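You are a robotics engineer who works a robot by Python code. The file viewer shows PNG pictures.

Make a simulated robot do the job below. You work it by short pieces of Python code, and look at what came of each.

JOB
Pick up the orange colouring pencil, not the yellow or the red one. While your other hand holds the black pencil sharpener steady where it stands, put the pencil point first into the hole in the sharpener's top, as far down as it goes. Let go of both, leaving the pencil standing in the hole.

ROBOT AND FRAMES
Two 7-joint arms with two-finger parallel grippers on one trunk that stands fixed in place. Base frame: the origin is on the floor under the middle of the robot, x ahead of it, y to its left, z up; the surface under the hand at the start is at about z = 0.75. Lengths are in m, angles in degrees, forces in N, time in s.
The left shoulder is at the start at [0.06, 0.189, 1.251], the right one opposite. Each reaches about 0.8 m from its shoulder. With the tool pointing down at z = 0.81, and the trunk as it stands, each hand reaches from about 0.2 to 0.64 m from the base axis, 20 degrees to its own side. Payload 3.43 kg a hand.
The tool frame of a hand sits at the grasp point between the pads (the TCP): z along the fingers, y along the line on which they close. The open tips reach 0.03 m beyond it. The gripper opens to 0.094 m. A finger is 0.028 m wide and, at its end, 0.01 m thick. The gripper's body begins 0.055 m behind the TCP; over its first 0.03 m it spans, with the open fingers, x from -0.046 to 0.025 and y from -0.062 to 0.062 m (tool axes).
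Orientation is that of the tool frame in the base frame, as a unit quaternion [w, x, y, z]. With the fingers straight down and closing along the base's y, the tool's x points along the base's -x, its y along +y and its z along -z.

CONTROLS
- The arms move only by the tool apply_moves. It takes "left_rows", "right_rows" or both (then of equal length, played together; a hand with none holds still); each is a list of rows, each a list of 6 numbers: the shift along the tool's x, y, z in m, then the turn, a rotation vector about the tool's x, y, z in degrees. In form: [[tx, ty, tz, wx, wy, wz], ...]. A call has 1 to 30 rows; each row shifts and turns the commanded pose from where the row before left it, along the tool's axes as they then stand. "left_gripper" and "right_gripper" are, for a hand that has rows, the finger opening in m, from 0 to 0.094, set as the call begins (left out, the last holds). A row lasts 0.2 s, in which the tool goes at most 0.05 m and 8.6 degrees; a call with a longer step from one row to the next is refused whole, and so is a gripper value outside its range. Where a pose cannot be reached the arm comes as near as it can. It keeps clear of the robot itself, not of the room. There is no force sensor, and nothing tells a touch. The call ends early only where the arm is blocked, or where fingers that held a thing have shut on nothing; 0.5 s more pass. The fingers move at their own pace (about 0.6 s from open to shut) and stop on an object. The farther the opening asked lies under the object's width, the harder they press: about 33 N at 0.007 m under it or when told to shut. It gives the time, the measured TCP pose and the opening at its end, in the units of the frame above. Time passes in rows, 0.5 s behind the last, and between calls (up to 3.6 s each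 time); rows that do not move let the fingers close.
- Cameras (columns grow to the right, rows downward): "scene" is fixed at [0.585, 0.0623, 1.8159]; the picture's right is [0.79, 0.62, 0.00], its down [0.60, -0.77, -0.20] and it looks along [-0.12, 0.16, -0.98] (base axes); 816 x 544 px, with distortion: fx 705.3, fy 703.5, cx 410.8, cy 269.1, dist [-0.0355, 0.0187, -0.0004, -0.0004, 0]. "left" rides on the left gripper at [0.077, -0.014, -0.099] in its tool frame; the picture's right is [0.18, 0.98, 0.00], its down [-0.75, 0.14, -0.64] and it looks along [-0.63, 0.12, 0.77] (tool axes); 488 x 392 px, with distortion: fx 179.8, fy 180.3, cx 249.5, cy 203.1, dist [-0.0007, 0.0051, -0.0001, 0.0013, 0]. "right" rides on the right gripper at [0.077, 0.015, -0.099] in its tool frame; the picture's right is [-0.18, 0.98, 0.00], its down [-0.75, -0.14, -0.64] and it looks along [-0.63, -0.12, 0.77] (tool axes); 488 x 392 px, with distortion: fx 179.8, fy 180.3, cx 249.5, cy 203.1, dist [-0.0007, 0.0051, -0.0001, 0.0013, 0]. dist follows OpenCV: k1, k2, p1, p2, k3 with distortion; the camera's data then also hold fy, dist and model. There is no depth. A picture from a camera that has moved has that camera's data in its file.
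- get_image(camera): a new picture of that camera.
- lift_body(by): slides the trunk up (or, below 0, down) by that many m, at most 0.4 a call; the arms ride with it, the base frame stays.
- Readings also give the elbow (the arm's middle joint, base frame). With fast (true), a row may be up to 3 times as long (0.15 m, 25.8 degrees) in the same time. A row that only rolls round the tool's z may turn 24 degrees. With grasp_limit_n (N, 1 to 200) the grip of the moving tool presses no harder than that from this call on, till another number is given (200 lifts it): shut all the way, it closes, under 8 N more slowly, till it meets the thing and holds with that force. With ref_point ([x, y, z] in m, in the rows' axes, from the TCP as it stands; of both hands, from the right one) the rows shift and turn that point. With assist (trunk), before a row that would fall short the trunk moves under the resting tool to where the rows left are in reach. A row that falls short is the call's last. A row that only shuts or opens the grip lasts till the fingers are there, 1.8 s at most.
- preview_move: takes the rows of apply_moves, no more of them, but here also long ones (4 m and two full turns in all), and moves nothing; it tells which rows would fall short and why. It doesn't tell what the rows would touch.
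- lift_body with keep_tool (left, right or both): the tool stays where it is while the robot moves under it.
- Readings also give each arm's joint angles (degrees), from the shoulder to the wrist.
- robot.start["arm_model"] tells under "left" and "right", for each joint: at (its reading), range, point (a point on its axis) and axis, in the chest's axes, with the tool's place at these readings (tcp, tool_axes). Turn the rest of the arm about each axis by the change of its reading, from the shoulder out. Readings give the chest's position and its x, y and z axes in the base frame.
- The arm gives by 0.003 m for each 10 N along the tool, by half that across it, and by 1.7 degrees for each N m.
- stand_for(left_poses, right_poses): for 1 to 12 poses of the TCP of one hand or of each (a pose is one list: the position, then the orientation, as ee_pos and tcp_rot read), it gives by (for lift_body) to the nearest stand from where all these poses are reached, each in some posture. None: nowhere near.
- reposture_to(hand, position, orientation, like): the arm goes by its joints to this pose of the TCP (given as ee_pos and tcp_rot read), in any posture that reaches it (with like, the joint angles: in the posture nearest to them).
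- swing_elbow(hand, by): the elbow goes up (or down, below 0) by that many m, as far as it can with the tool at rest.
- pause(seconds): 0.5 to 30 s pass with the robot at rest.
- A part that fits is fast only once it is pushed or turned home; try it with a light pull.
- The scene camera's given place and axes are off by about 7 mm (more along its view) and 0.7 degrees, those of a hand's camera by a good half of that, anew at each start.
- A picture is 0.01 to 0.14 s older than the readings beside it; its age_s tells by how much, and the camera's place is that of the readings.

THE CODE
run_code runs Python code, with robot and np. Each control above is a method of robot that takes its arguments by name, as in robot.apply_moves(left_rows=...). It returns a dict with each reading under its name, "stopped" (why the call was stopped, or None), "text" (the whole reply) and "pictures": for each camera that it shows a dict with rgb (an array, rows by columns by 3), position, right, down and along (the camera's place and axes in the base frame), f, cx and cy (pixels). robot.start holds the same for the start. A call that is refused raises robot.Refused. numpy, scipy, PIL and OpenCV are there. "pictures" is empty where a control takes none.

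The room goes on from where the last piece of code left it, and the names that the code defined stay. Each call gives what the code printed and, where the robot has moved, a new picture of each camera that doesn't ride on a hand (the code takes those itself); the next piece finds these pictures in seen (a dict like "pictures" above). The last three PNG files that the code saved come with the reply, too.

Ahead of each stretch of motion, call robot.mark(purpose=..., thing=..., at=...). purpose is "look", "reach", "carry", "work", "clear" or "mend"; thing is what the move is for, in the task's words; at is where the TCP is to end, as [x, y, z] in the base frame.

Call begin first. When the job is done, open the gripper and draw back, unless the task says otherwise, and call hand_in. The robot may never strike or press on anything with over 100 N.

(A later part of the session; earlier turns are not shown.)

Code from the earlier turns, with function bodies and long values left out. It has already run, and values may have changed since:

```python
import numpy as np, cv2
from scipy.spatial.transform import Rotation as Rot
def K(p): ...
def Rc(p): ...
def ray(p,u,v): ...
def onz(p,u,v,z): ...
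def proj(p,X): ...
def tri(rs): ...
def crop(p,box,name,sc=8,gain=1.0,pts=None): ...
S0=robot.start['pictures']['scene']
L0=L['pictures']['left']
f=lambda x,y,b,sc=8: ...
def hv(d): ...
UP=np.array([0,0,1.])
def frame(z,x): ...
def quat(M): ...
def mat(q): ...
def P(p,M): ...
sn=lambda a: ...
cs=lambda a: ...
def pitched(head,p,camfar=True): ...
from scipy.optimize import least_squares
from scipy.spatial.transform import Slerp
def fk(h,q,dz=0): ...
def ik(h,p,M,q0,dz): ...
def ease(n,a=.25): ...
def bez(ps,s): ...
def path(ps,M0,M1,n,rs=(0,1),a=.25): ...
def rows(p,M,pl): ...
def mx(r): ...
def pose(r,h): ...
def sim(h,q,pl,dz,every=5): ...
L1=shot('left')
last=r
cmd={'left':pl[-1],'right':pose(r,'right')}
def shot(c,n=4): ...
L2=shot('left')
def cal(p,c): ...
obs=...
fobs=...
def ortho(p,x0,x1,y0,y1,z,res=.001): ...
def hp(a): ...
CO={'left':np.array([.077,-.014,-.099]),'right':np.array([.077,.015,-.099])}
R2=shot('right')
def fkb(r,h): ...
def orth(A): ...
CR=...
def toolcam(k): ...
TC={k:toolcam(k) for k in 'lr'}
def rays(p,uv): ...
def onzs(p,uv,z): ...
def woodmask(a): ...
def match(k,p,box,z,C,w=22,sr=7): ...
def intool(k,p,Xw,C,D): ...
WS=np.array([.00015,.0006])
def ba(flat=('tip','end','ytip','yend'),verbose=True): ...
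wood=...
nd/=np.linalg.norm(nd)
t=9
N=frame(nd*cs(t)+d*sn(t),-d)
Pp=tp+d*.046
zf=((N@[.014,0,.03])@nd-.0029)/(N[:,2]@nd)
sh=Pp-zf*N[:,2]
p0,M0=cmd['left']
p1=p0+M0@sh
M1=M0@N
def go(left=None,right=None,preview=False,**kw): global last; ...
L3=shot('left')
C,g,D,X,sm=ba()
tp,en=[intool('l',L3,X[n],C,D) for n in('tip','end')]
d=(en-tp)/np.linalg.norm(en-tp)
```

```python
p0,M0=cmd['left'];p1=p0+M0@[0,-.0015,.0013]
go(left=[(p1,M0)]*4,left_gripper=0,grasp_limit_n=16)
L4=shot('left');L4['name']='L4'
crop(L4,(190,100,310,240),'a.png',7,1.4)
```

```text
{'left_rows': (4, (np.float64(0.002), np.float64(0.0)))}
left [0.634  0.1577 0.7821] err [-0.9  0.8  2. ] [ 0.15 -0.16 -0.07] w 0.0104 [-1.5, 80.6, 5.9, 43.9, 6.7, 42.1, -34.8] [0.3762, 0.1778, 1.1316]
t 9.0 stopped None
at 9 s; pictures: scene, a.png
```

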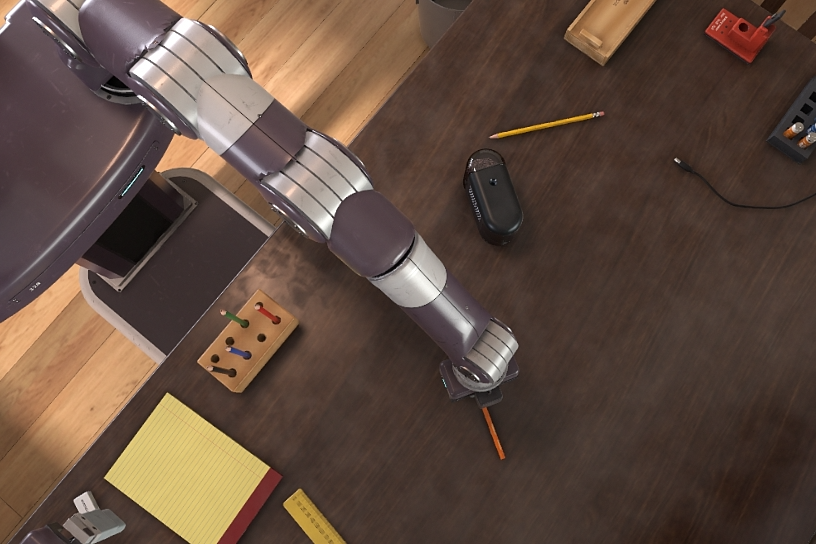

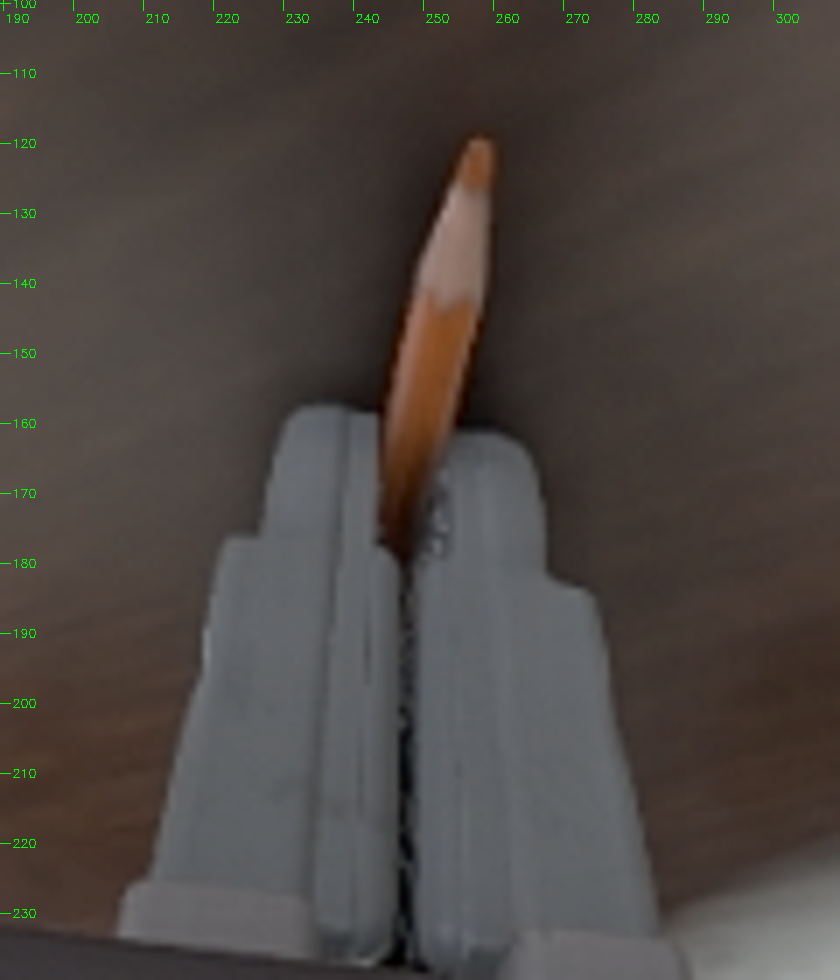

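```python
dz=-.118;beta=55;phi=24;hL=-28;gam=20
Mh=pitched(hL,99-phi,False);dtip=hv(hL+180)*sn(phi)-UP*cs(phi);G=np.array([.565,.2,.985]);ph=G+dtip*.062-Mh[:,2]*.029
m=hv(hL)*cs(phi)-UP*sn(phi);n=hv(hL+90)*cs(gam)+m*sn(gam)
MRh=frame(n*sn(beta)+dtip*cs(beta),dtip)
q0=np.array(last['left_joint angles']);p0,M0=cmd['left']
qh,er=ik('left',ph,Mh,np.array([20,30,30,100,-50,-60,20.]),dz);print(ph,qh.round(),er)
for s in np.linspace(0,1,9):
    q=q0+(qh-q0)*s;a,M,_=fk('left',q,dz);print(a,q.round(),np.degrees(Rot.from_matrix(M0.T@M).as_rotvec()).round(),M[:,2])
preR=G-MRh[:,2]*.065
plR=path([cmd['right'][0],preR-MRh[:,2]*.1,preR],cmd['right'][1],MRh,18)
sim('right',last['right_joint angles'],plR+[(G,MRh)],dz,4)
hole=X['hole'];Ms=pitched(-35,75)
plL=path([p0,p0+UP*.13,ph],M0,Mh,14,rs=(.08,1))
pS=hole-hv(-35)*.008-UP*.033
tail=[(ph-Mh[:,2]*.07,Mh),((ph+pS)/2-hv(-35)*.06+UP*.08,Mh@Rot.from_rotvec([0,0,np.pi/2]).as_matrix()),(pS+UP*.08-hv(-35)*.04,Ms),(pS,Ms)]
go(left=plL+tail,preview=True)
go(right=plR+[(G-MRh[:,2]*.03,MRh)],preview=True)
```

```text
[0.518  0.225  0.9359] [ 25.  38.  40.  99. -53. -73.   3.] 0.0012857816615774302
[0.6327 0.1578 0.7833] [ -2.  81.   6.  44.   7.  42. -35.] [-0. -0.  0.] [ 0.1325 -0.0812 -0.9879]
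[0.6436 0.208  0.7839] [  2.  75.  10.  51.  -1.  28. -30.] [-9. -5. -2.] [ 0.278   0.0155 -0.9605]
[0.648  0.2472 0.7913] [  5.  70.  14.  58.  -8.  13. -25.] [-16. -11.  -2.] [ 0.4161  0.0702 -0.9066]
[0.6456 0.2728 0.8038] [  8.  65.  19.  64. -16.  -1. -21.] [-21. -18.  -1.] [ 0.5442  0.0742 -0.8357]
[0.6359 0.2841 0.8201] [ 12.  59.  23.  71. -23. -15. -16.] [-23. -26.  -0.] [ 0.657   0.0266 -0.7534]
[0.6184 0.282  0.8403] [ 15.  54.  27.  78. -31. -30. -11.] [-21. -35.   1.] [ 0.7481 -0.066  -0.6603]
[0.5926 0.2689 0.8653] [ 18.  49.  31.  85. -38. -44.  -7.] [-18. -45.   1.] [ 0.8121 -0.1901 -0.5516]
[0.5588 0.2484 0.8967] [ 21.  44.  35.  92. -46. -59.  -2.] [-11. -55.  -0.] [ 0.8466 -0.3269 -0.42  ]
[0.518  0.225  0.9359] [ 25.  38.  40.  99. -53. -73.   3.] [ -3. -66.  -3.] [ 0.8529 -0.4535 -0.2588]
  right 3 [ 0.431 -0.187  1.045] [  2.   6.  26. 100.   7.  44. -11.] 0.0 elb [ 0.19 -0.19  1.41] wr [ 0.42 -0.2   1.25]
  right 7 [ 0.478 -0.019  1.06 ] [-17.  11.  26.  91.  22.  35. -12.] 0.0 elb [ 0.21 -0.14  1.39] wr [ 0.43 -0.08  1.25]
  right 11 [0.515 0.096 1.053] [-25.  18.  32.  78.  44.  26. -32.] 0.0 elb [ 0.24 -0.11  1.36] wr [ 0.45 -0.    1.22]
  right 15 [0.538 0.152 1.031] [-27.  20.  50.  58.  72.  25. -62.] 0.0 elb [ 0.25 -0.09  1.3 ] wr [0.46 0.02 1.17]
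  right 18 [0.565 0.2   0.985] [-31.  37.  44.  46.  74.  24. -63.] 0.0 elb [ 0.28 -0.06  1.25] wr [0.49 0.06 1.12]
{'left_rows': (18, (np.float64(0.1001), np.float64(92.01)))}
left hand would fall short: row 13, 14, 15, 16, 17, 18 (row 13: joint 3, 6 at its end (1 is at the shoulder); short by 0.012 m and 3.0 degrees; another posture of the arm reaches the last pose; with assist the robot looks for a place from which the rows are in reach)
{'right_rows': (19, (np.float64(0.0488), np.float64(4.31)))}
right hand would fall short: row 12, 13, 14, 15, 16, 17, 19 (row 12: the arm would meet the other arm; short by 0.025 m and 4.0 degrees; the last pose is in reach with the trunk moved by -0.1 m; with assist the robot looks for a place from which the rows are in reach)
at 9 s; pictures: scene
```

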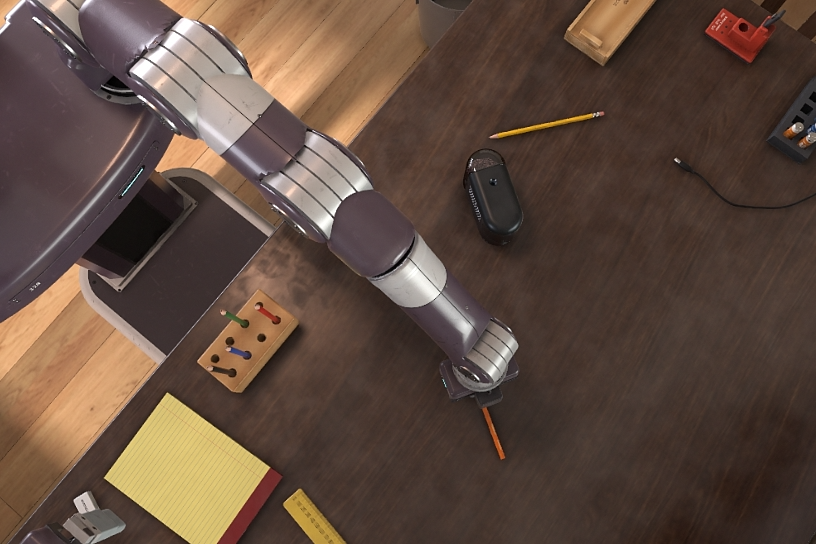

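```python
def jpath(h,q0,q1,ps,n,M0,M1,rs=(0,1),pw=1.):
    out=[];qs=[];E0=Rot.from_matrix(fk(h,q0,dz)[1].T@M0).as_rotvec();E1=Rot.from_matrix(fk(h,q1,dz)[1].T@M1).as_rotvec()
    for s in ease(n):
        u=np.clip((s-rs[0])/(rs[1]-rs[0]),0,1);q=q0+(q1-q0)*u;p=bez(ps,s)
        for j in (4,6): q[j]=q0[j]+(q1[j]-q0[j])*(1-(1-u)**pw)
        def f(x):
            w=q.copy();w[[0,1,3]]=x;return (fk(h,w,dz)[0]-p)*1000
        q[[0,1,3]]=least_squares(f,q[[0,1,3]]).x
        out.append((p,fk(h,q,dz)[1]@Rot.from_rotvec(E0*(1-u)+E1*u).as_matrix()));qs.append(q)
    out[-1]=(out[-1][0],M1)
    return [(p,orth(M)) for p,M in out],qs
qh,er=ik('left',ph,Mh,np.array([25,45,25,108,-50,-70,0.]),dz);print(qh,er)
for pw in (1,1.5):
  plL,qs=jpath('left',q0,qh,[p0,p0+UP*.13,ph],16,M0,Mh,pw=pw)
  for (p,M),q in zip(plL,qs):print(p,q.round(),np.degrees(Rot.from_matrix(M0.T@M).as_rotvec()).round(),(p+M@[.046,0,.022])[2].round(3))
  go(left=plL,preview=True)
  go(left=plL+tail,preview=True)
```

```text
[ 24.5184  46.1095  25.9733 107.8192 -52.5572 -74.8976   0.1406] 0.00025511652921267515
[0.6349 0.1569 0.7828] [ -2.  80.   6.  44.   6.  41. -34.] [-1. -1.  0.] 0.754
[0.6347 0.157  0.7908] [ -2.  77.   7.  48.   4.  37. -33.] [-3. -1.  1.] 0.761
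[0.6339 0.1575 0.8036] [ -3.  73.   8.  55.   1.  31. -32.] [-6. -3.  2.] 0.773
[0.6317 0.1588 0.8206] [ -3.  67.   9.  63.  -3.  23. -29.] [-10.  -6.   4.] 0.788
[0.6276 0.1612 0.8386] [ -3.  61.  11.  72.  -8.  13. -26.] [-13. -10.   6.] 0.804
[0.6219 0.1645 0.8552] [ -3.  56.  13.  80. -13.   3. -23.] [-15. -15.   8.] 0.818
[0.6146 0.1687 0.8704] [ -1.  52.  14.  86. -18.  -7. -20.] [-17. -20.  10.] 0.831
[0.6057 0.1739 0.8841] [  1.  48.  16.  92. -23. -16. -17.] [-17. -26.  10.] 0.842
[0.5951 0.1801 0.8963] [  4.  46.  18.  97. -28. -26. -14.] [-17. -32.  10.] 0.852
[0.5829 0.1872 0.9071] [  7.  44.  19. 101. -33. -36. -12.] [-15. -39.   9.] 0.86
[0.5691 0.1952 0.9165] [ 11.  43.  21. 104. -38. -46.  -9.] [-13. -45.   8.] 0.868
[0.5537 0.2042 0.9244] [ 15.  43.  23. 106. -43. -55.  -6.] [-10. -52.   5.] 0.874
[0.5389 0.2128 0.9301] [ 19.  44.  24. 107. -47. -64.  -3.] [ -7. -58.   2.] 0.88
[0.5275 0.2194 0.9335] [ 22.  45.  25. 108. -50. -70.  -1.] [ -5. -63.  -0.] 0.883
[0.5204 0.2236 0.9353] [ 24.  46.  26. 108. -52. -74.  -0.] [ -3. -65.  -2.] 0.885
[0.518  0.225  0.9359] [ 25.  46.  26. 108. -53. -75.   0.] [ -3. -66.  -3.] 0.886
{'left_rows': (16, (np.float64(0.0195), np.float64(7.62)))}
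every row is in reach
{'left_rows': (20, (np.float64(0.1001), np.float64(92.01)))}
every row is in reach
[0.6349 0.1569 0.7828] [ -2.  80.   6.  44.   6.  41. -34.] [-1. -0.  0.] 0.754
[0.6347 0.157  0.7908] [ -3.  77.   7.  48.   3.  37. -33.] [-3. -1.  2.] 0.761
[0.6339 0.1575 0.8036] [ -3.  73.   8.  55.  -1.  31. -30.] [-7. -2.  3.] 0.774
[0.6317 0.1588 0.8206] [ -4.  67.   9.  64.  -7.  23. -26.] [-11.  -5.   6.] 0.789
[0.6276 0.1612 0.8386] [ -4.  61.  11.  72. -14.  13. -23.] [-14.  -9.   9.] 0.805
[0.6219 0.1645 0.8552] [ -3.  56.  13.  80. -20.   3. -19.] [-16. -14.  11.] 0.819
[0.6146 0.1687 0.8704] [ -1.  52.  14.  86. -26.  -7. -15.] [-17. -20.  13.] 0.832
[0.6057 0.1739 0.8841] [  2.  49.  16.  91. -32. -16. -12.] [-16. -26.  13.] 0.842
[0.5951 0.1801 0.8963] [  5.  46.  18.  96. -37. -26.  -9.] [-15. -33.  13.] 0.852
[0.5829 0.1872 0.9071] [  9.  44.  19.  99. -41. -36.  -7.] [-13. -39.  12.] 0.86
[0.5691 0.1952 0.9165] [ 12.  43.  21. 102. -45. -46.  -4.] [-10. -46.  10.] 0.868
[0.5537 0.2042 0.9244] [ 17.  43.  23. 104. -49. -55.  -2.] [ -7. -53.   7.] 0.874
[0.5389 0.2128 0.9301] [ 20.  44.  24. 106. -51. -64.  -1.] [ -5. -59.   3.] 0.879
[0.5275 0.2194 0.9335] [ 23.  45.  25. 107. -52. -70.  -0.] [ -4. -63.   0.] 0.883
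[0.5204 0.2236 0.9353] [ 24.  46.  26. 108. -52. -74.   0.] [ -3. -65.  -2.] 0.885
[0.518  0.225  0.9359] [ 25.  46.  26. 108. -53. -75.   0.] [ -3. -66.  -3.] 0.886
{'left_rows': (16, (np.float64(0.0195), np.float64(7.76)))}
every row is in reach
{'left_rows': (20, (np.float64(0.1001), np.float64(92.01)))}
every row is in reach
at 9 s; pictures: scene
```

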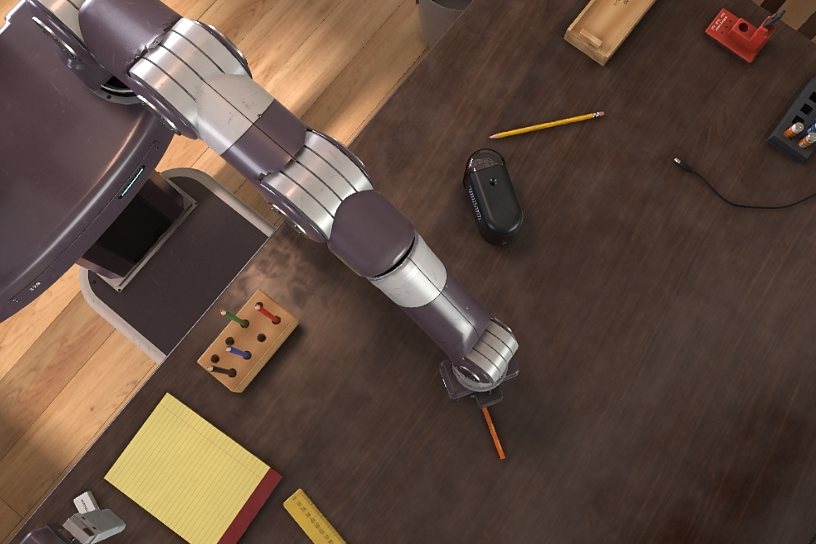

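```python
plL,qs=jpath('left',q0,qh,[p0,p0+UP*.13,ph],16,M0,Mh,pw=1.25)
preR=G-MRh[:,2]*.07
plR=path([cmd['right'][0],(cmd['right'][0]+preR)/2*.5+.5*(preR-MRh[:,2]*.15),preR],cmd['right'][1],MRh,20)
plL2=plL+[plL[-1]]*4
pen=np.linspace([.046,0,.022],[-.111,0,.046],20)
print([round(min(np.linalg.norm(p+pen@M.T-(a+B@[0,0,.03]),axis=1)),3) for (p,M),(a,B) in zip(plL2,plR)])
print([round(np.linalg.norm(a+B@CO['right']-[.35,.044,.93]),3) for a,B in plR])
go(left=plL2,right=plR,preview=True)
go(left=plL2+[plL[-1]]*2,right=plR+[(G-MRh[:,2]*.03,MRh),(G+MRh[:,2]*.004,MRh)],preview=True)
```

```text
[np.float64(0.546), np.float64(0.534), np.float64(0.513), np.float64(0.483), np.float64(0.445), np.float64(0.402), np.float64(0.36), np.float64(0.318), np.float64(0.277), np.float64(0.238), np.float64(0.202), np.float64(0.169), np.float64(0.14), np.float64(0.116), np.float64(0.092), np.float64(0.07), np.float64(0.053), np.float64(0.042), np.float64(0.035), np.float64(0.033)]
[np.float64(0.365), np.float64(0.359), np.float64(0.347), np.float64(0.332), np.float64(0.313), np.float64(0.294), np.float64(0.275), np.float64(0.257), np.float64(0.24), np.float64(0.224), np.float64(0.208), np.float64(0.195), np.float64(0.182), np.float64(0.171), np.float64(0.162), np.float64(0.156), np.float64(0.152), np.float64(0.151), np.float64(0.15), np.float64(0.15)]
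{'left_rows': (20, (np.float64(0.0195), np.float64(7.72))), 'right_rows': (20, (np.float64(0.0347), np.float64(3.89)))}
every row is in reach
{'left_rows': (22, (np.float64(0.0195), np.float64(7.72))), 'right_rows': (22, (np.float64(0.04), np.float64(3.89)))}
every row is in reach
at 9 s; pictures: scene
```

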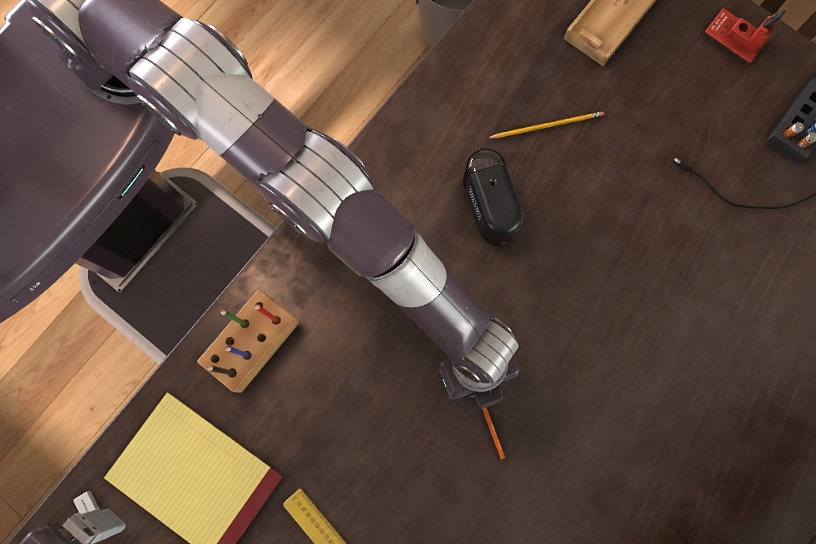

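```python
fl=lambda v:[float(a) for a in v]
robot.mark(purpose='carry',thing='orange colouring pencil',at=fl(ph))
go(left=plL2,right=plR,right_gripper=.04)
L5=shot('left');L5['name']='L5';R5=shot('right');R5['name']='R5';S5=shot('scene');S5['name']='S5'
a,M=L5['tcp'];pw_=a+np.array([[.046,0,.022],[-.061,0,.0385],[-.111,0,.046]])@M.T
crop(L5,(0,0,488,300),'a.png',3,1.4)
crop(R5,(0,0,488,300),'b.png',3,1.4,proj(cal(R5,C['r']),pw_))
```

```text
{'left_rows': (20, (np.float64(0.0195), np.float64(7.72))), 'right_rows': (20, (np.float64(0.0347), np.float64(3.89)))}
left [0.5165 0.2251 0.9364] err [-1.5  0.1  0.5] [-0.04  0.09 -0.06] w 0.0057 [24.5, 43.8, 29.6, 106.3, -52.7, -74.9, 0.2] [0.3065, 0.3023, 1.2594]
right [0.5385 0.1528 1.0327] err [ 0.2 -0.4  3. ] [-0.05 -0.14 -0.13] w 0.0404 [-27.1, 19.6, 49.8, 59.1, 77.2, 25.4, -68.7] [0.251, -0.0917, 1.3051]
t 14.2 stopped None
at 14 s; pictures: scene, a.png, b.png
```

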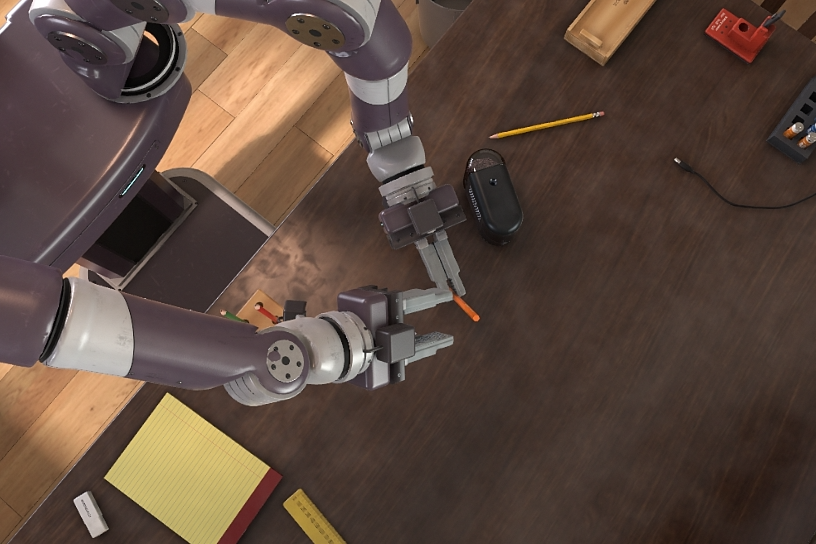

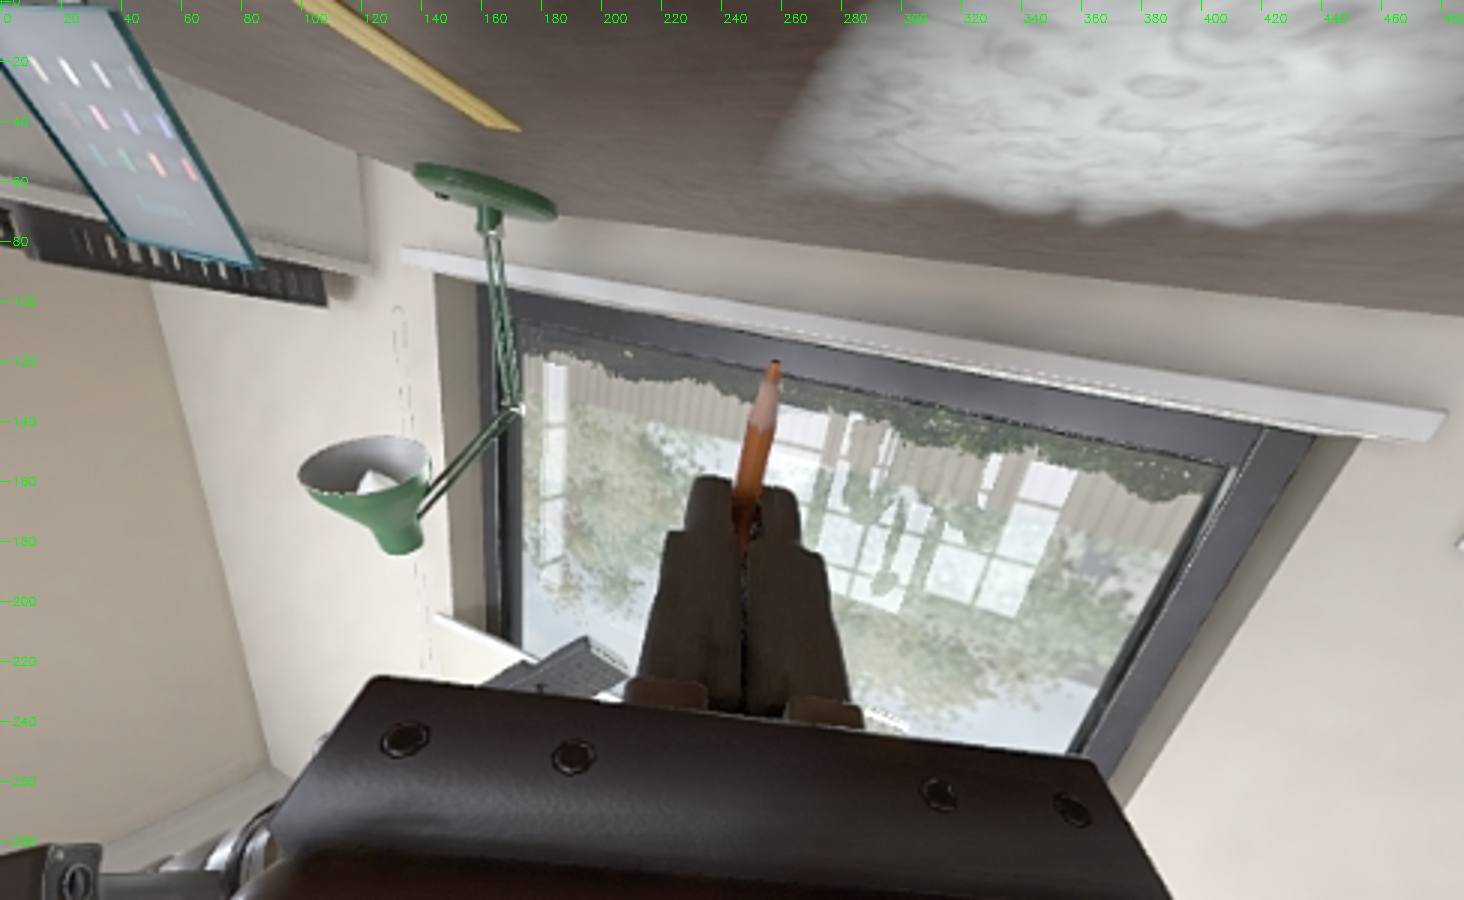

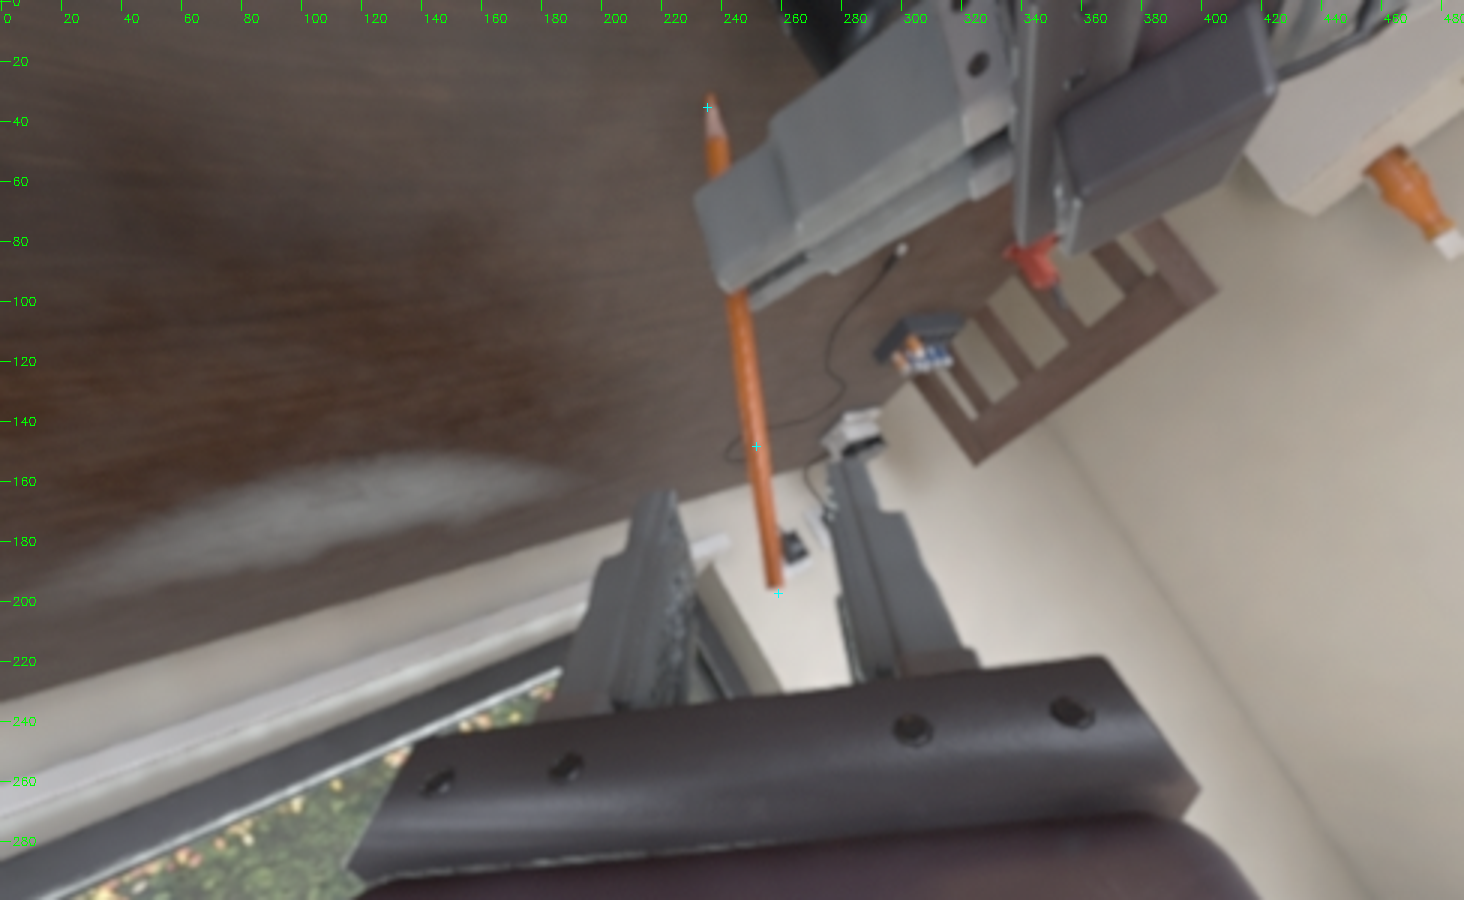

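```python
crop(R5,(215,20,295,110),'a.png',10,1.3)
crop(R5,(205,135,295,210),'b.png',10,1.3)
crop(S5,(400,260,500,360),'c.png',10,1.3,proj(cal(S5,C['s']),pw_))
```

```text
at 14 s; pictures: a.png, b.png, c.png
```

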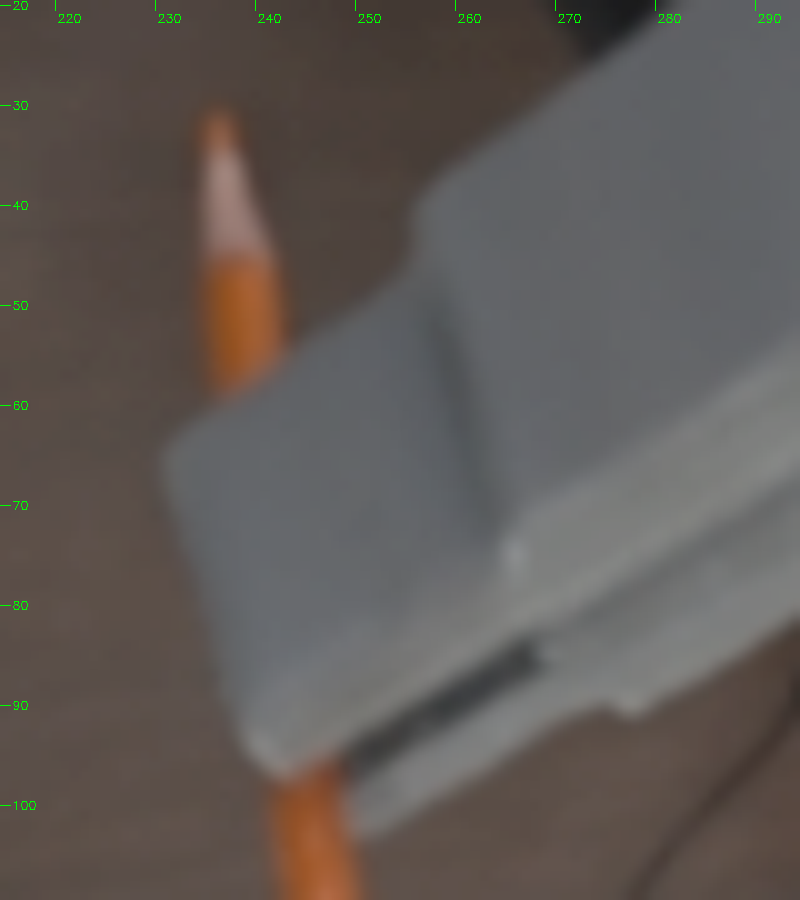

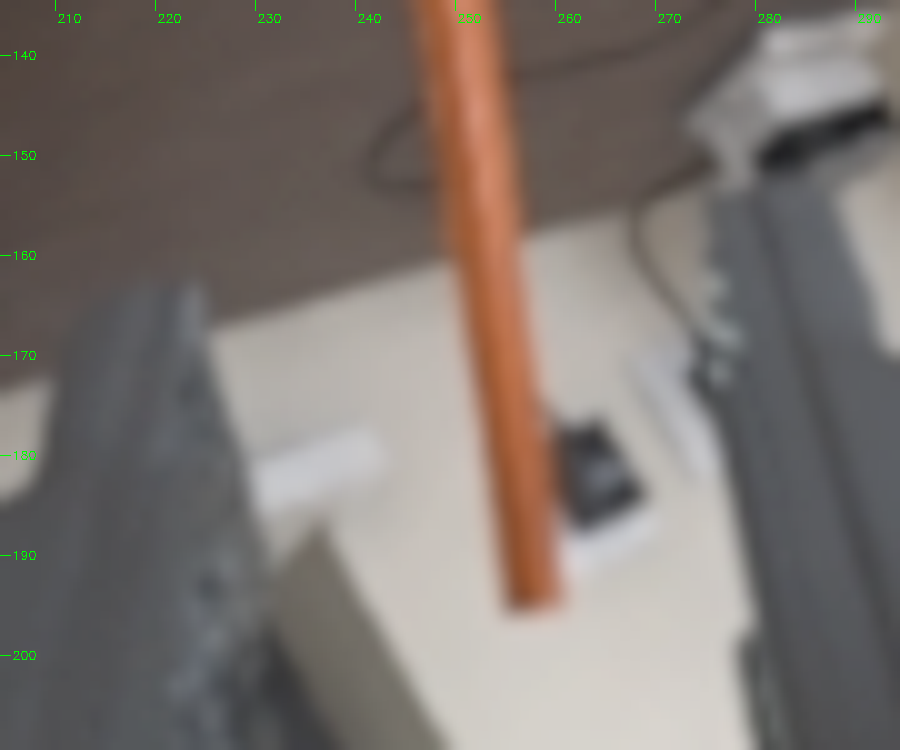

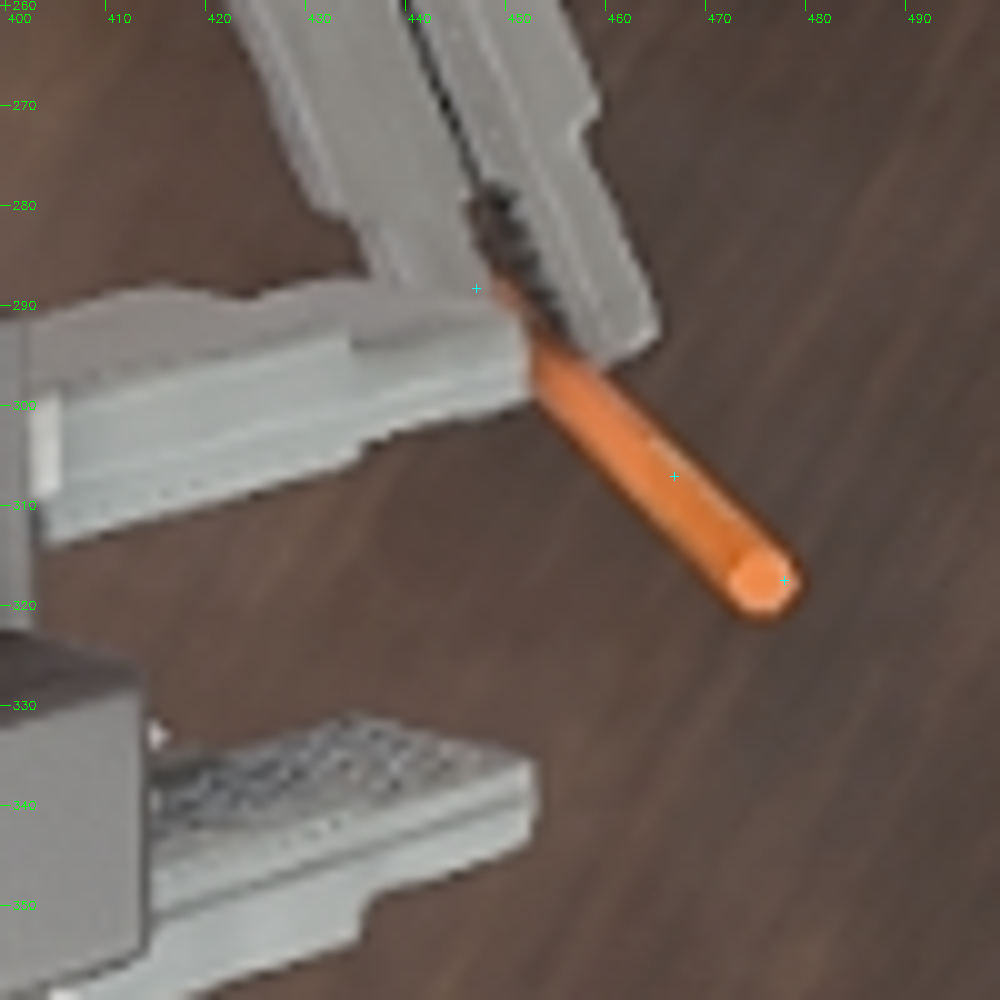

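```python
obs+= [('r',R5,'tip5',(236.2,30.7),.6),('l',L5,'tip5',(258.2,119.5),.5),('r',R5,'end5',(257.9,195.3),.5),('s',S5,'end5',(475.6,317.6),.5)]
fobs+=[('r',R5,.0404,(1,-1),(224.5,162.7)),('r',R5,.0404,(1,1),(274.8,153.7))]
C,g,D,X,sm=ba()
tp,en=[intool('r',R5,X[n],C,D) for n in('tip5','end5')];d=(en-tp)/np.linalg.norm(en-tp)
print(tp,en,np.linalg.norm(en-tp),d,np.degrees(np.arctan2(-d[0],-d[2])),tp+d*.108)
print([intool('l',L5,X[n],C,D) for n in('tip5','end5')])
```

```text
l [ 2.4 -0.7 -0.2] [-0.31  0.12  0.12]
r [-3.   2.  -3.3] [-0.22  0.32 -0.22]
s [ 2.6  4.9 16.5] [ 0.3  -0.02 -0.33]
L0 [ 0.1  0.  -0.3] [ 0.06 -0.02  0.03]
L1 [-0.3  0.5  0.5] [-0.02 -0.01  0.06]
L2 [-0.1 -0.2 -0.2] [-0.1  -0.02 -0.03]
L3 [ 0.1 -0.3  0.3] [ 0.01  0.04 -0.04]
L5 [-0.1 -0.1 -0.1] [ 0.01 -0.   -0.  ]
R0 [ 0. -0.  0.] [-0.    0.   -0.01]
R2 [-0.1 -0.1 -0.5] [-0.02  0.05 -0.05]
R5 [0.2 0.1 0.1] [-0.01  0.01  0.01]
g [0.0005 0.0002 0.7489] [0.0003 0.0007 0.0011]
end [0.7307 0.0959 0.7526] [0.0012 0.0009 0.0012]
end5 [0.5794 0.1893 1.0292] [0.0009 0.0008 0.0011]
hole [0.4773 0.3926 0.8361] [0.001  0.0008 0.0015]
tip [0.5956 0.1795 0.7527] [0.0008 0.0006 0.0012]
tip5 [0.522  0.2214 0.8847] [0.0011 0.0009 0.0009]
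yend [0.5351 0.6215 0.7527] [0.0012 0.0011 0.0012]
ytip [0.4176 0.4758 0.7526] [0.0012 0.001  0.0012]
[ 0.   0.3  0.4  0.3 -0.3  0.1  0.5 -0.2  0.1 -0.5 -0.5 -0.5 -0.4  0.3
 -0.  -0.5  0.6  0.7 -0.1  0.2  0.6  0.3 -0.2 -0.3  0.2  0.  -0.2 -0.1
  0.  -0.5  0.1  0.2  0.1  0.1 -0.  -0.   0.  -0.  -0.   0.  -0.4 -0.1
  0.1  0.3  0.   0.4  0.1  0.9  0.8 -0.2 -0.3 -0.7 -0.   0.3  0.4  0.7
  0.4  0.5  0.2  0.7  1.1 -0.9 -1.4 -0.8 -0.3 -0.3] wood rms 0.38820799580298265
[0.0945 0.0024 0.1357] [-0.0351  0.0004  0.0441] 0.1587329673308663 [-0.8165 -0.0126 -0.5772] 54.741315436083376 [0.0063 0.001  0.0734]
[array([ 0.047 , -0.    ,  0.0199]), array([-0.1096, -0.0013,  0.0459])]
at 14 s; pictures: none, as the robot has not moved
```

```python
sh=tp+d*.11
yy=np.array([0,1.,0]);yy-=d*(yy@d);yy/=np.linalg.norm(yy);zz=np.array([0,0,1.]);zz-=yy*(zz@yy);zz/=np.linalg.norm(zz);N=np.array([np.cross(yy,zz),yy,zz]).T
p0,M0=cmd['right'];p1=p0+M0@sh;M1=M0@N
robot.mark(purpose='reach',thing='orange colouring pencil',at=fl(p1))
go(right=path([p0,p1],M0,M1,5))
R6=shot('right');R6['name']='R6'
pred=[N.T@(v-sh) for v in(tp,sh,en)]
crop(R6,(150,0,350,260),'a.png',4,1.3,proj(cal(TC['r'],C['r']),pred))
```

```text
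{'right_rows': (5, (np.float64(0.019), np.float64(0.19)))}
right [0.5623 0.2007 0.984 ] err [ 0.3 -0.4  3.1] [-0.42 -0.18 -0.09] w 0.0404 [-30.7, 36.4, 43.3, 48.2, 76.4, 23.2, -65.0] [0.2803, -0.058, 1.2531]
t 15.6 stopped None
at 16 s; pictures: scene, a.png
```

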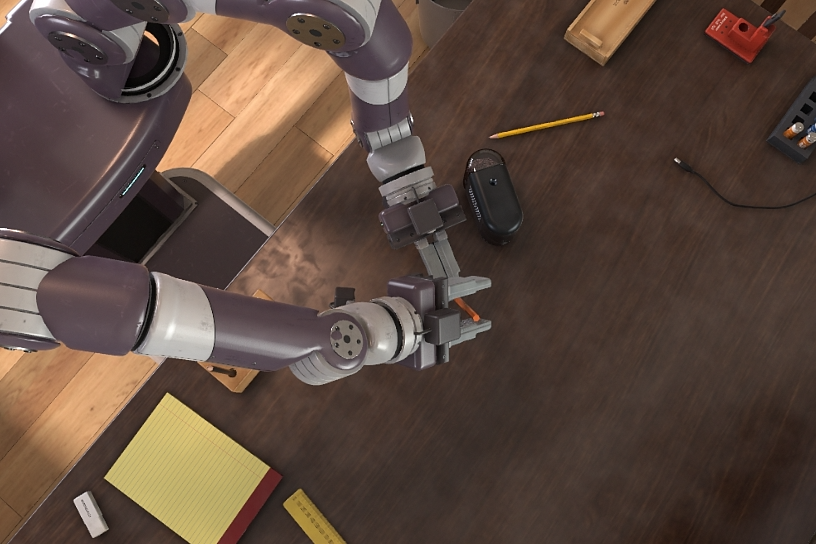

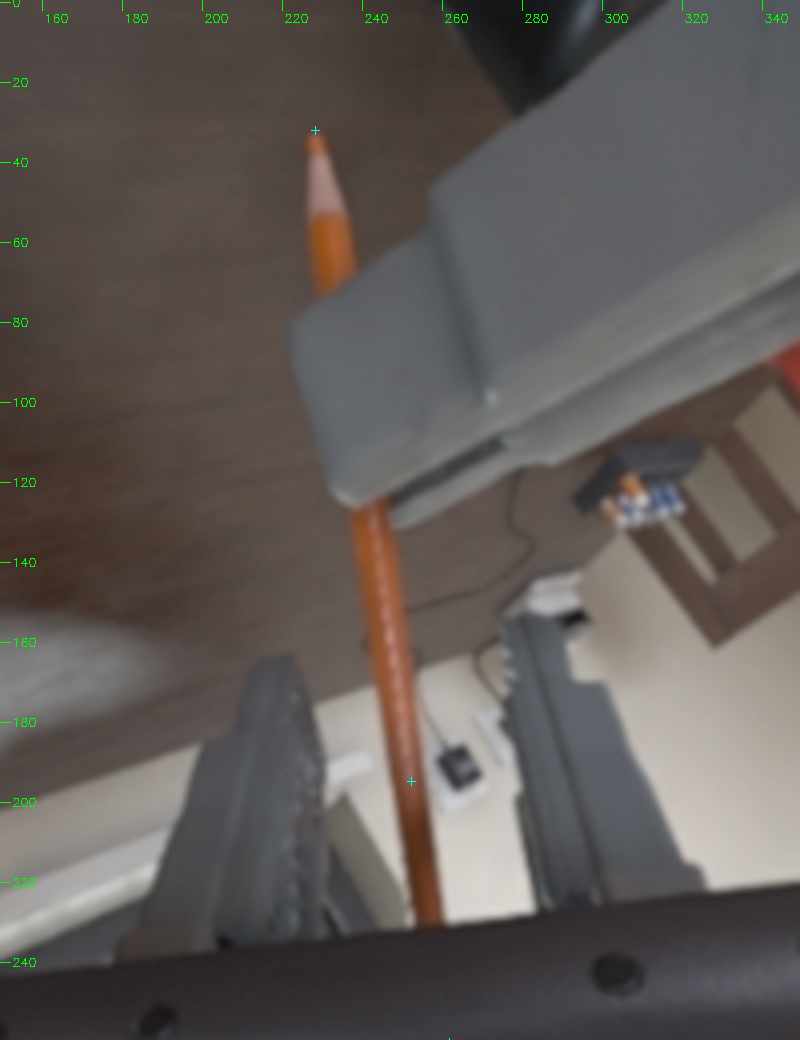

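```python
go(right=[cmd['right']],right_gripper=0,grasp_limit_n=8)
R7=shot('right');R7['name']='R7'
crop(R7,(150,0,350,260),'a.png',4,1.3,proj(cal(TC['r'],C['r']),pred))
print(last['left_gripper_width'])
```

```text
{'right_rows': (1, (np.float64(0.0), np.float64(0.0)))}
right [0.5626 0.2012 0.9835] err [0.6 0.1 2.6] [-0.17  0.1   0.09] w 0.0104 [-30.7, 36.6, 43.4, 47.9, 76.6, 23.3, -65.1] [0.28, -0.0566, 1.2533]
t 17.9 stopped None
0.0057
at 18 s; pictures: scene, a.png
```

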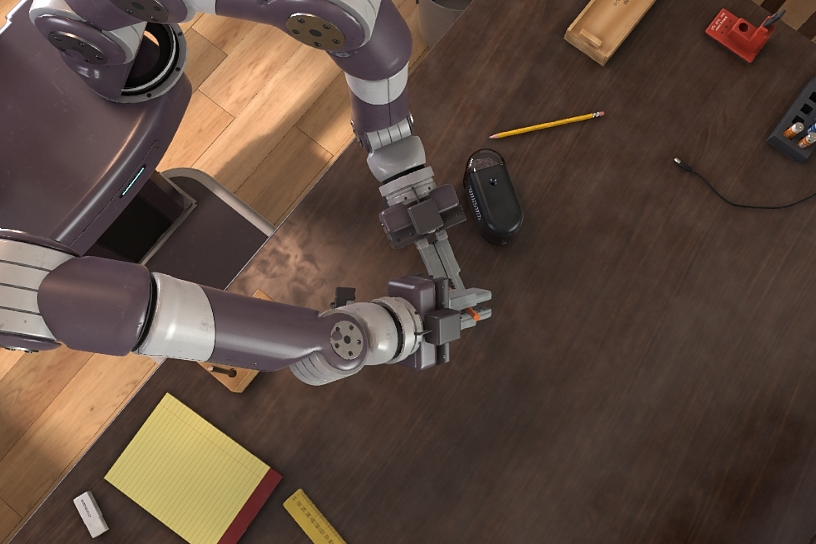

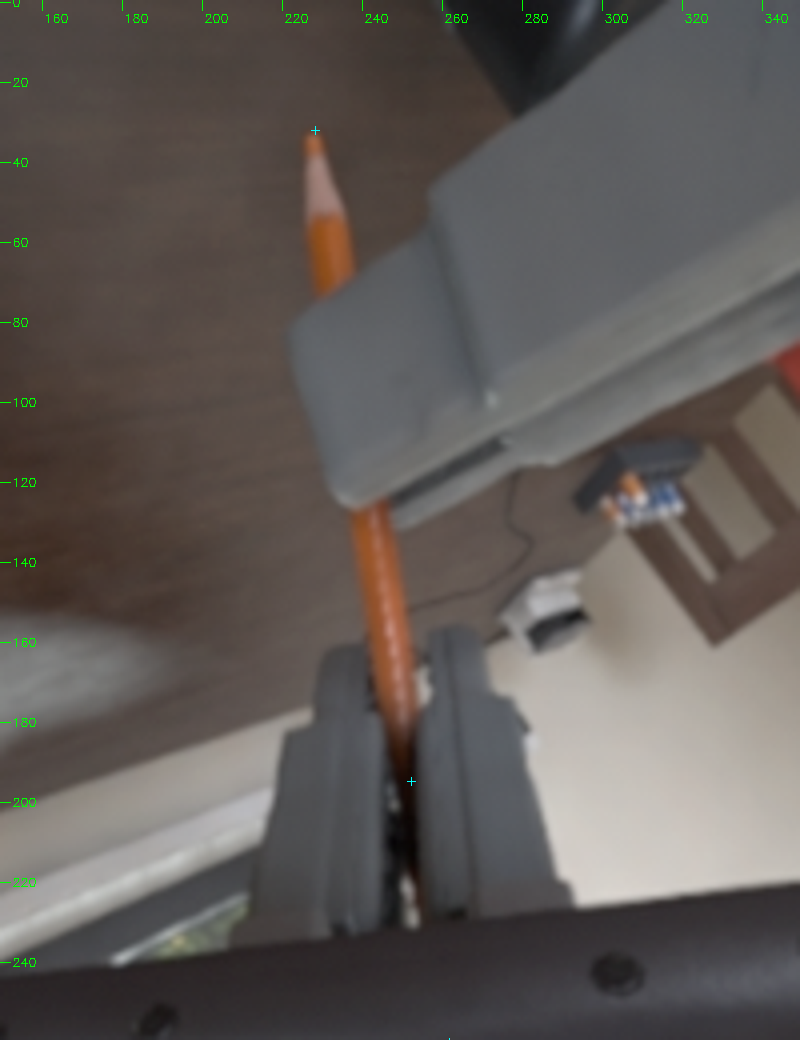

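```python
from scipy.spatial import cKDTree
def boxp(lo,hi,s=.006):
    return np.array(np.meshgrid(*[np.linspace(a,b,max(2,int((b-a)/s)+1)) for a,b in zip(lo,hi)])).reshape(3,-1).T
def handp(h,w):
    o=[boxp((-.014,w/2,0),(.014,w/2+.014,.03)),boxp((-.014,w/2,-.055),(.014,w/2+.022,0))];o+=[a*[1,-1,1] for a in o]
    o+=[boxp((-.025,-.055,-.105),(.025,.055,-.055)),boxp((-.046,-.02,-.095),(0,.02,-.055)),boxp((-.04,-.04,-.24),(.04,.04,-.1),.01)]
    o+=[CO[h]+boxp((-.023,-.023,-.03),(.023,.023,.005))@CR[h].T]
    return np.vstack(o)
def clear(pl,pr,wl,wr,extra=None):
    A=handp('left',wl);B=np.vstack([handp('right',wr),np.linspace(pred[0],pred[2],30)])
    return [round(float(cKDTree(p+A@M.T).query(a+B@N.T if extra is None else extra)[0].min()),3) for (p,M),(a,N) in zip(pl,pr)]
hole=X['hole'];ax=hv(-35);Ms=pitched(-35,76);pS=hole-ax*.010-UP*.032
shp=hole+boxp((-.046,-.029,-.087),(.088,.029,0))@np.array([ax,hv(55),UP])
preS=pS+UP*.062-ax*.04
p0,M0=cmd['left']
Mflip=Ms@Rot.from_rotvec([0,0,-np.pi]).as_matrix();sl=Slerp([0,1],Rot.from_matrix([M0,Mflip]))
n=28;sp=ease(n,.1);sr=np.r_[0,0,ease(n-2,.17)]
plL=[(p0,M0)]*2+[(bez([p0,p0-M0[:,2]*.11,preS-ax*.05+UP*.06,preS],s),sl(u).as_matrix()@Rot.from_rotvec([0,0,np.pi*u]).as_matrix()) for s,u in zip(sp,np.clip(sr,0,1))]
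print(clear(plL,[cmd['right']]*30,.094,.01));print(clear(plL,[cmd['right']]*30,.094,.01,shp))
print((pS+handp('left',.094)@Ms.T)[:,2].min())
q=sim('left',last['left_joint angles'],plL+[(pS,Ms)],dz)
go(left=plL[2:]+[(pS,Ms)],preview=True)
for hd in (55,62,70):
    Mi=pitched(hd,55,False);print(hd,clear([(pS,Ms)]*4,[(hole+UP*(.11+h),Mi) for h in(.02,0,-.03,-.055)],.057,.01),clear([(pS,Ms)],[(hole+UP*.06,Mi)],.057,.045),ik('right',hole+UP*.06,Mi,np.array([-54,66,22,36,79,1,-80.]),dz))
```

```text
[0.03, 0.03, 0.03, 0.03, 0.033, 0.04, 0.048, 0.058, 0.063, 0.07, 0.08, 0.091, 0.101, 0.112, 0.124, 0.131, 0.138, 0.146, 0.153, 0.16, 0.165, 0.166, 0.167, 0.168, 0.169, 0.168, 0.165, 0.163, 0.161, 0.16]
[0.093, 0.093, 0.093, 0.093, 0.094, 0.092, 0.083, 0.07, 0.06, 0.059, 0.063, 0.063, 0.067, 0.069, 0.054, 0.041, 0.03, 0.026, 0.02, 0.016, 0.013, 0.012, 0.011, 0.012, 0.016, 0.018, 0.02, 0.02, 0.02, 0.02]
0.7727510929662134
  left 4 [0.501 0.236 0.941] [ 28.  43.  30. 108. -56. -75.  -1.] 0.0 elb [0.3  0.31 1.26] wr [0.33 0.33 0.99]
  left 9 [0.458 0.284 0.945] [ 41.  39.  34. 107. -70. -75. -32.] 0.0 elb [0.26 0.36 1.27] wr [0.28 0.38 1.  ]
  left 14 [0.43  0.341 0.937] [ 52.  41.  37.  98. -84. -75. -68.] 0.0 elb [0.22 0.4  1.26] wr [0.26 0.44 0.99]
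  left 19 [0.419 0.393 0.918] [  58.   46.   38.   85.  -94.  -76. -103.] 0.0 elb [0.2  0.42 1.23] wr [0.25 0.5  0.97]
  left 24 [0.423 0.422 0.89 ] [  60.   53.   39.   70.  -98.  -78. -139.] 0.0 elb [0.2  0.43 1.19] wr [0.26 0.53 0.94]
  left 29 [0.436 0.421 0.866] [  58.   58.   41.   63.  -98.  -78. -161.] 0.0 elb [0.21 0.43 1.16] wr [0.27 0.54 0.92]
  left 30 [0.469 0.398 0.804] [  53.   71.   37.   53.  -92.  -76. -161.] 0.0 elb [0.24 0.42 1.1 ] wr [0.31 0.51 0.85]
{'left_rows': (29, (np.float64(0.0738), np.float64(8.41)))}
every row is in reach
55 [0.048, 0.034, 0.028, 0.028] [0.021] (array([-54.1132,  71.1222,  22.5413,  31.2695,  79.3501,   0.757 ,
       -79.8268]), np.float64(0.0006740474990009497))
62 [0.048, 0.034, 0.028, 0.028] [0.021] (array([-51.983 ,  71.6771,  23.2399,  28.8721,  78.429 ,   8.3793,
       -84.0629]), np.float64(0.0012910945668501617))
70 [0.048, 0.034, 0.028, 0.028] [0.022] (array([-49.6408,  74.8995,  18.8958,  28.7135,  75.8299,  17.1092,
       -87.1892]), np.float64(0.0013080999185326309))
at 18 s; pictures: scene
```

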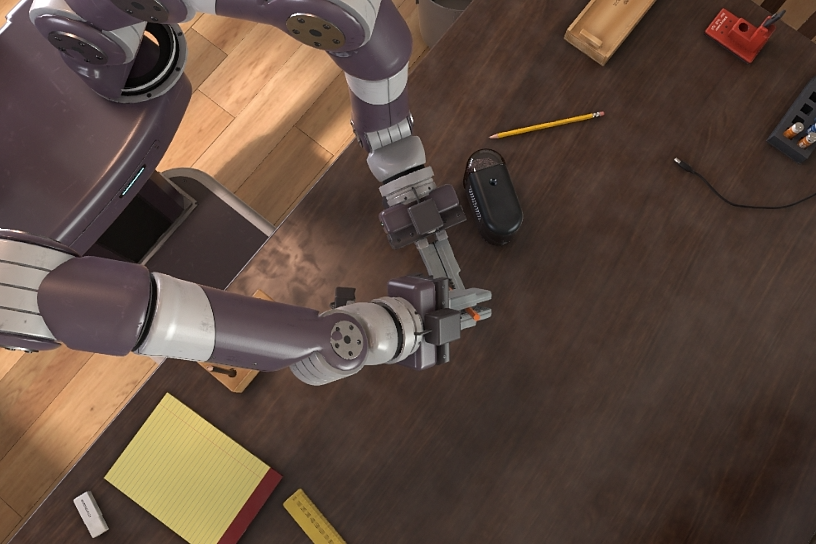

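```python
plL=[(p0,M0)]*2+[(bez([p0,p0-M0[:,2]*.11,preS-ax*.06+UP*.105,preS],s),sl(u).as_matrix()@Rot.from_rotvec([0,0,np.pi*u]).as_matrix()) for s,u in zip(sp,np.clip(sr,0,1))]
c1=min(clear(plL,[cmd['right']]*30,.094,.01));c2=min(clear(plL,[cmd['right']]*30,.094,.01,shp));print(c1,c2)
pv=robot.preview_move(left_rows=rows(*cmd['left'],plL))['text'];print(pv)
assert c1>.02 and c2>.017 and 'every row' in pv
robot.mark(purpose='reach',thing='black pencil sharpener',at=fl(pS))
go(left=plL,left_gripper=.094)
L8=shot('left');L8['name']='L8';R8=shot('right');R8['name']='R8';S8=shot('scene');S8['name']='S8'
crop(L8,(0,0,488,300),'a.png',3,1.5,proj(cal(L8,C['l']),hole))
crop(R8,(150,0,350,260),'b.png',4,1.3,proj(cal(TC['r'],C['r']),pred))
print(last['right_gripper_width'])
```

```text
0.03 0.02
every row is in reach
{'left_rows': (30, (np.float64(0.0135), np.float64(8.41)))}
left [0.4354 0.4219 0.8668] err [-1.   0.6  0.7] [-0.11 -0.33 -0.18] w 0.0938 [58.5, 56.2, 43.0, 61.6, -98.0, -78.2, -160.7] [0.2091, 0.4311, 1.1645]
t 25.0 stopped None
0.0101
at 25 s; pictures: scene, a.png, b.png
```

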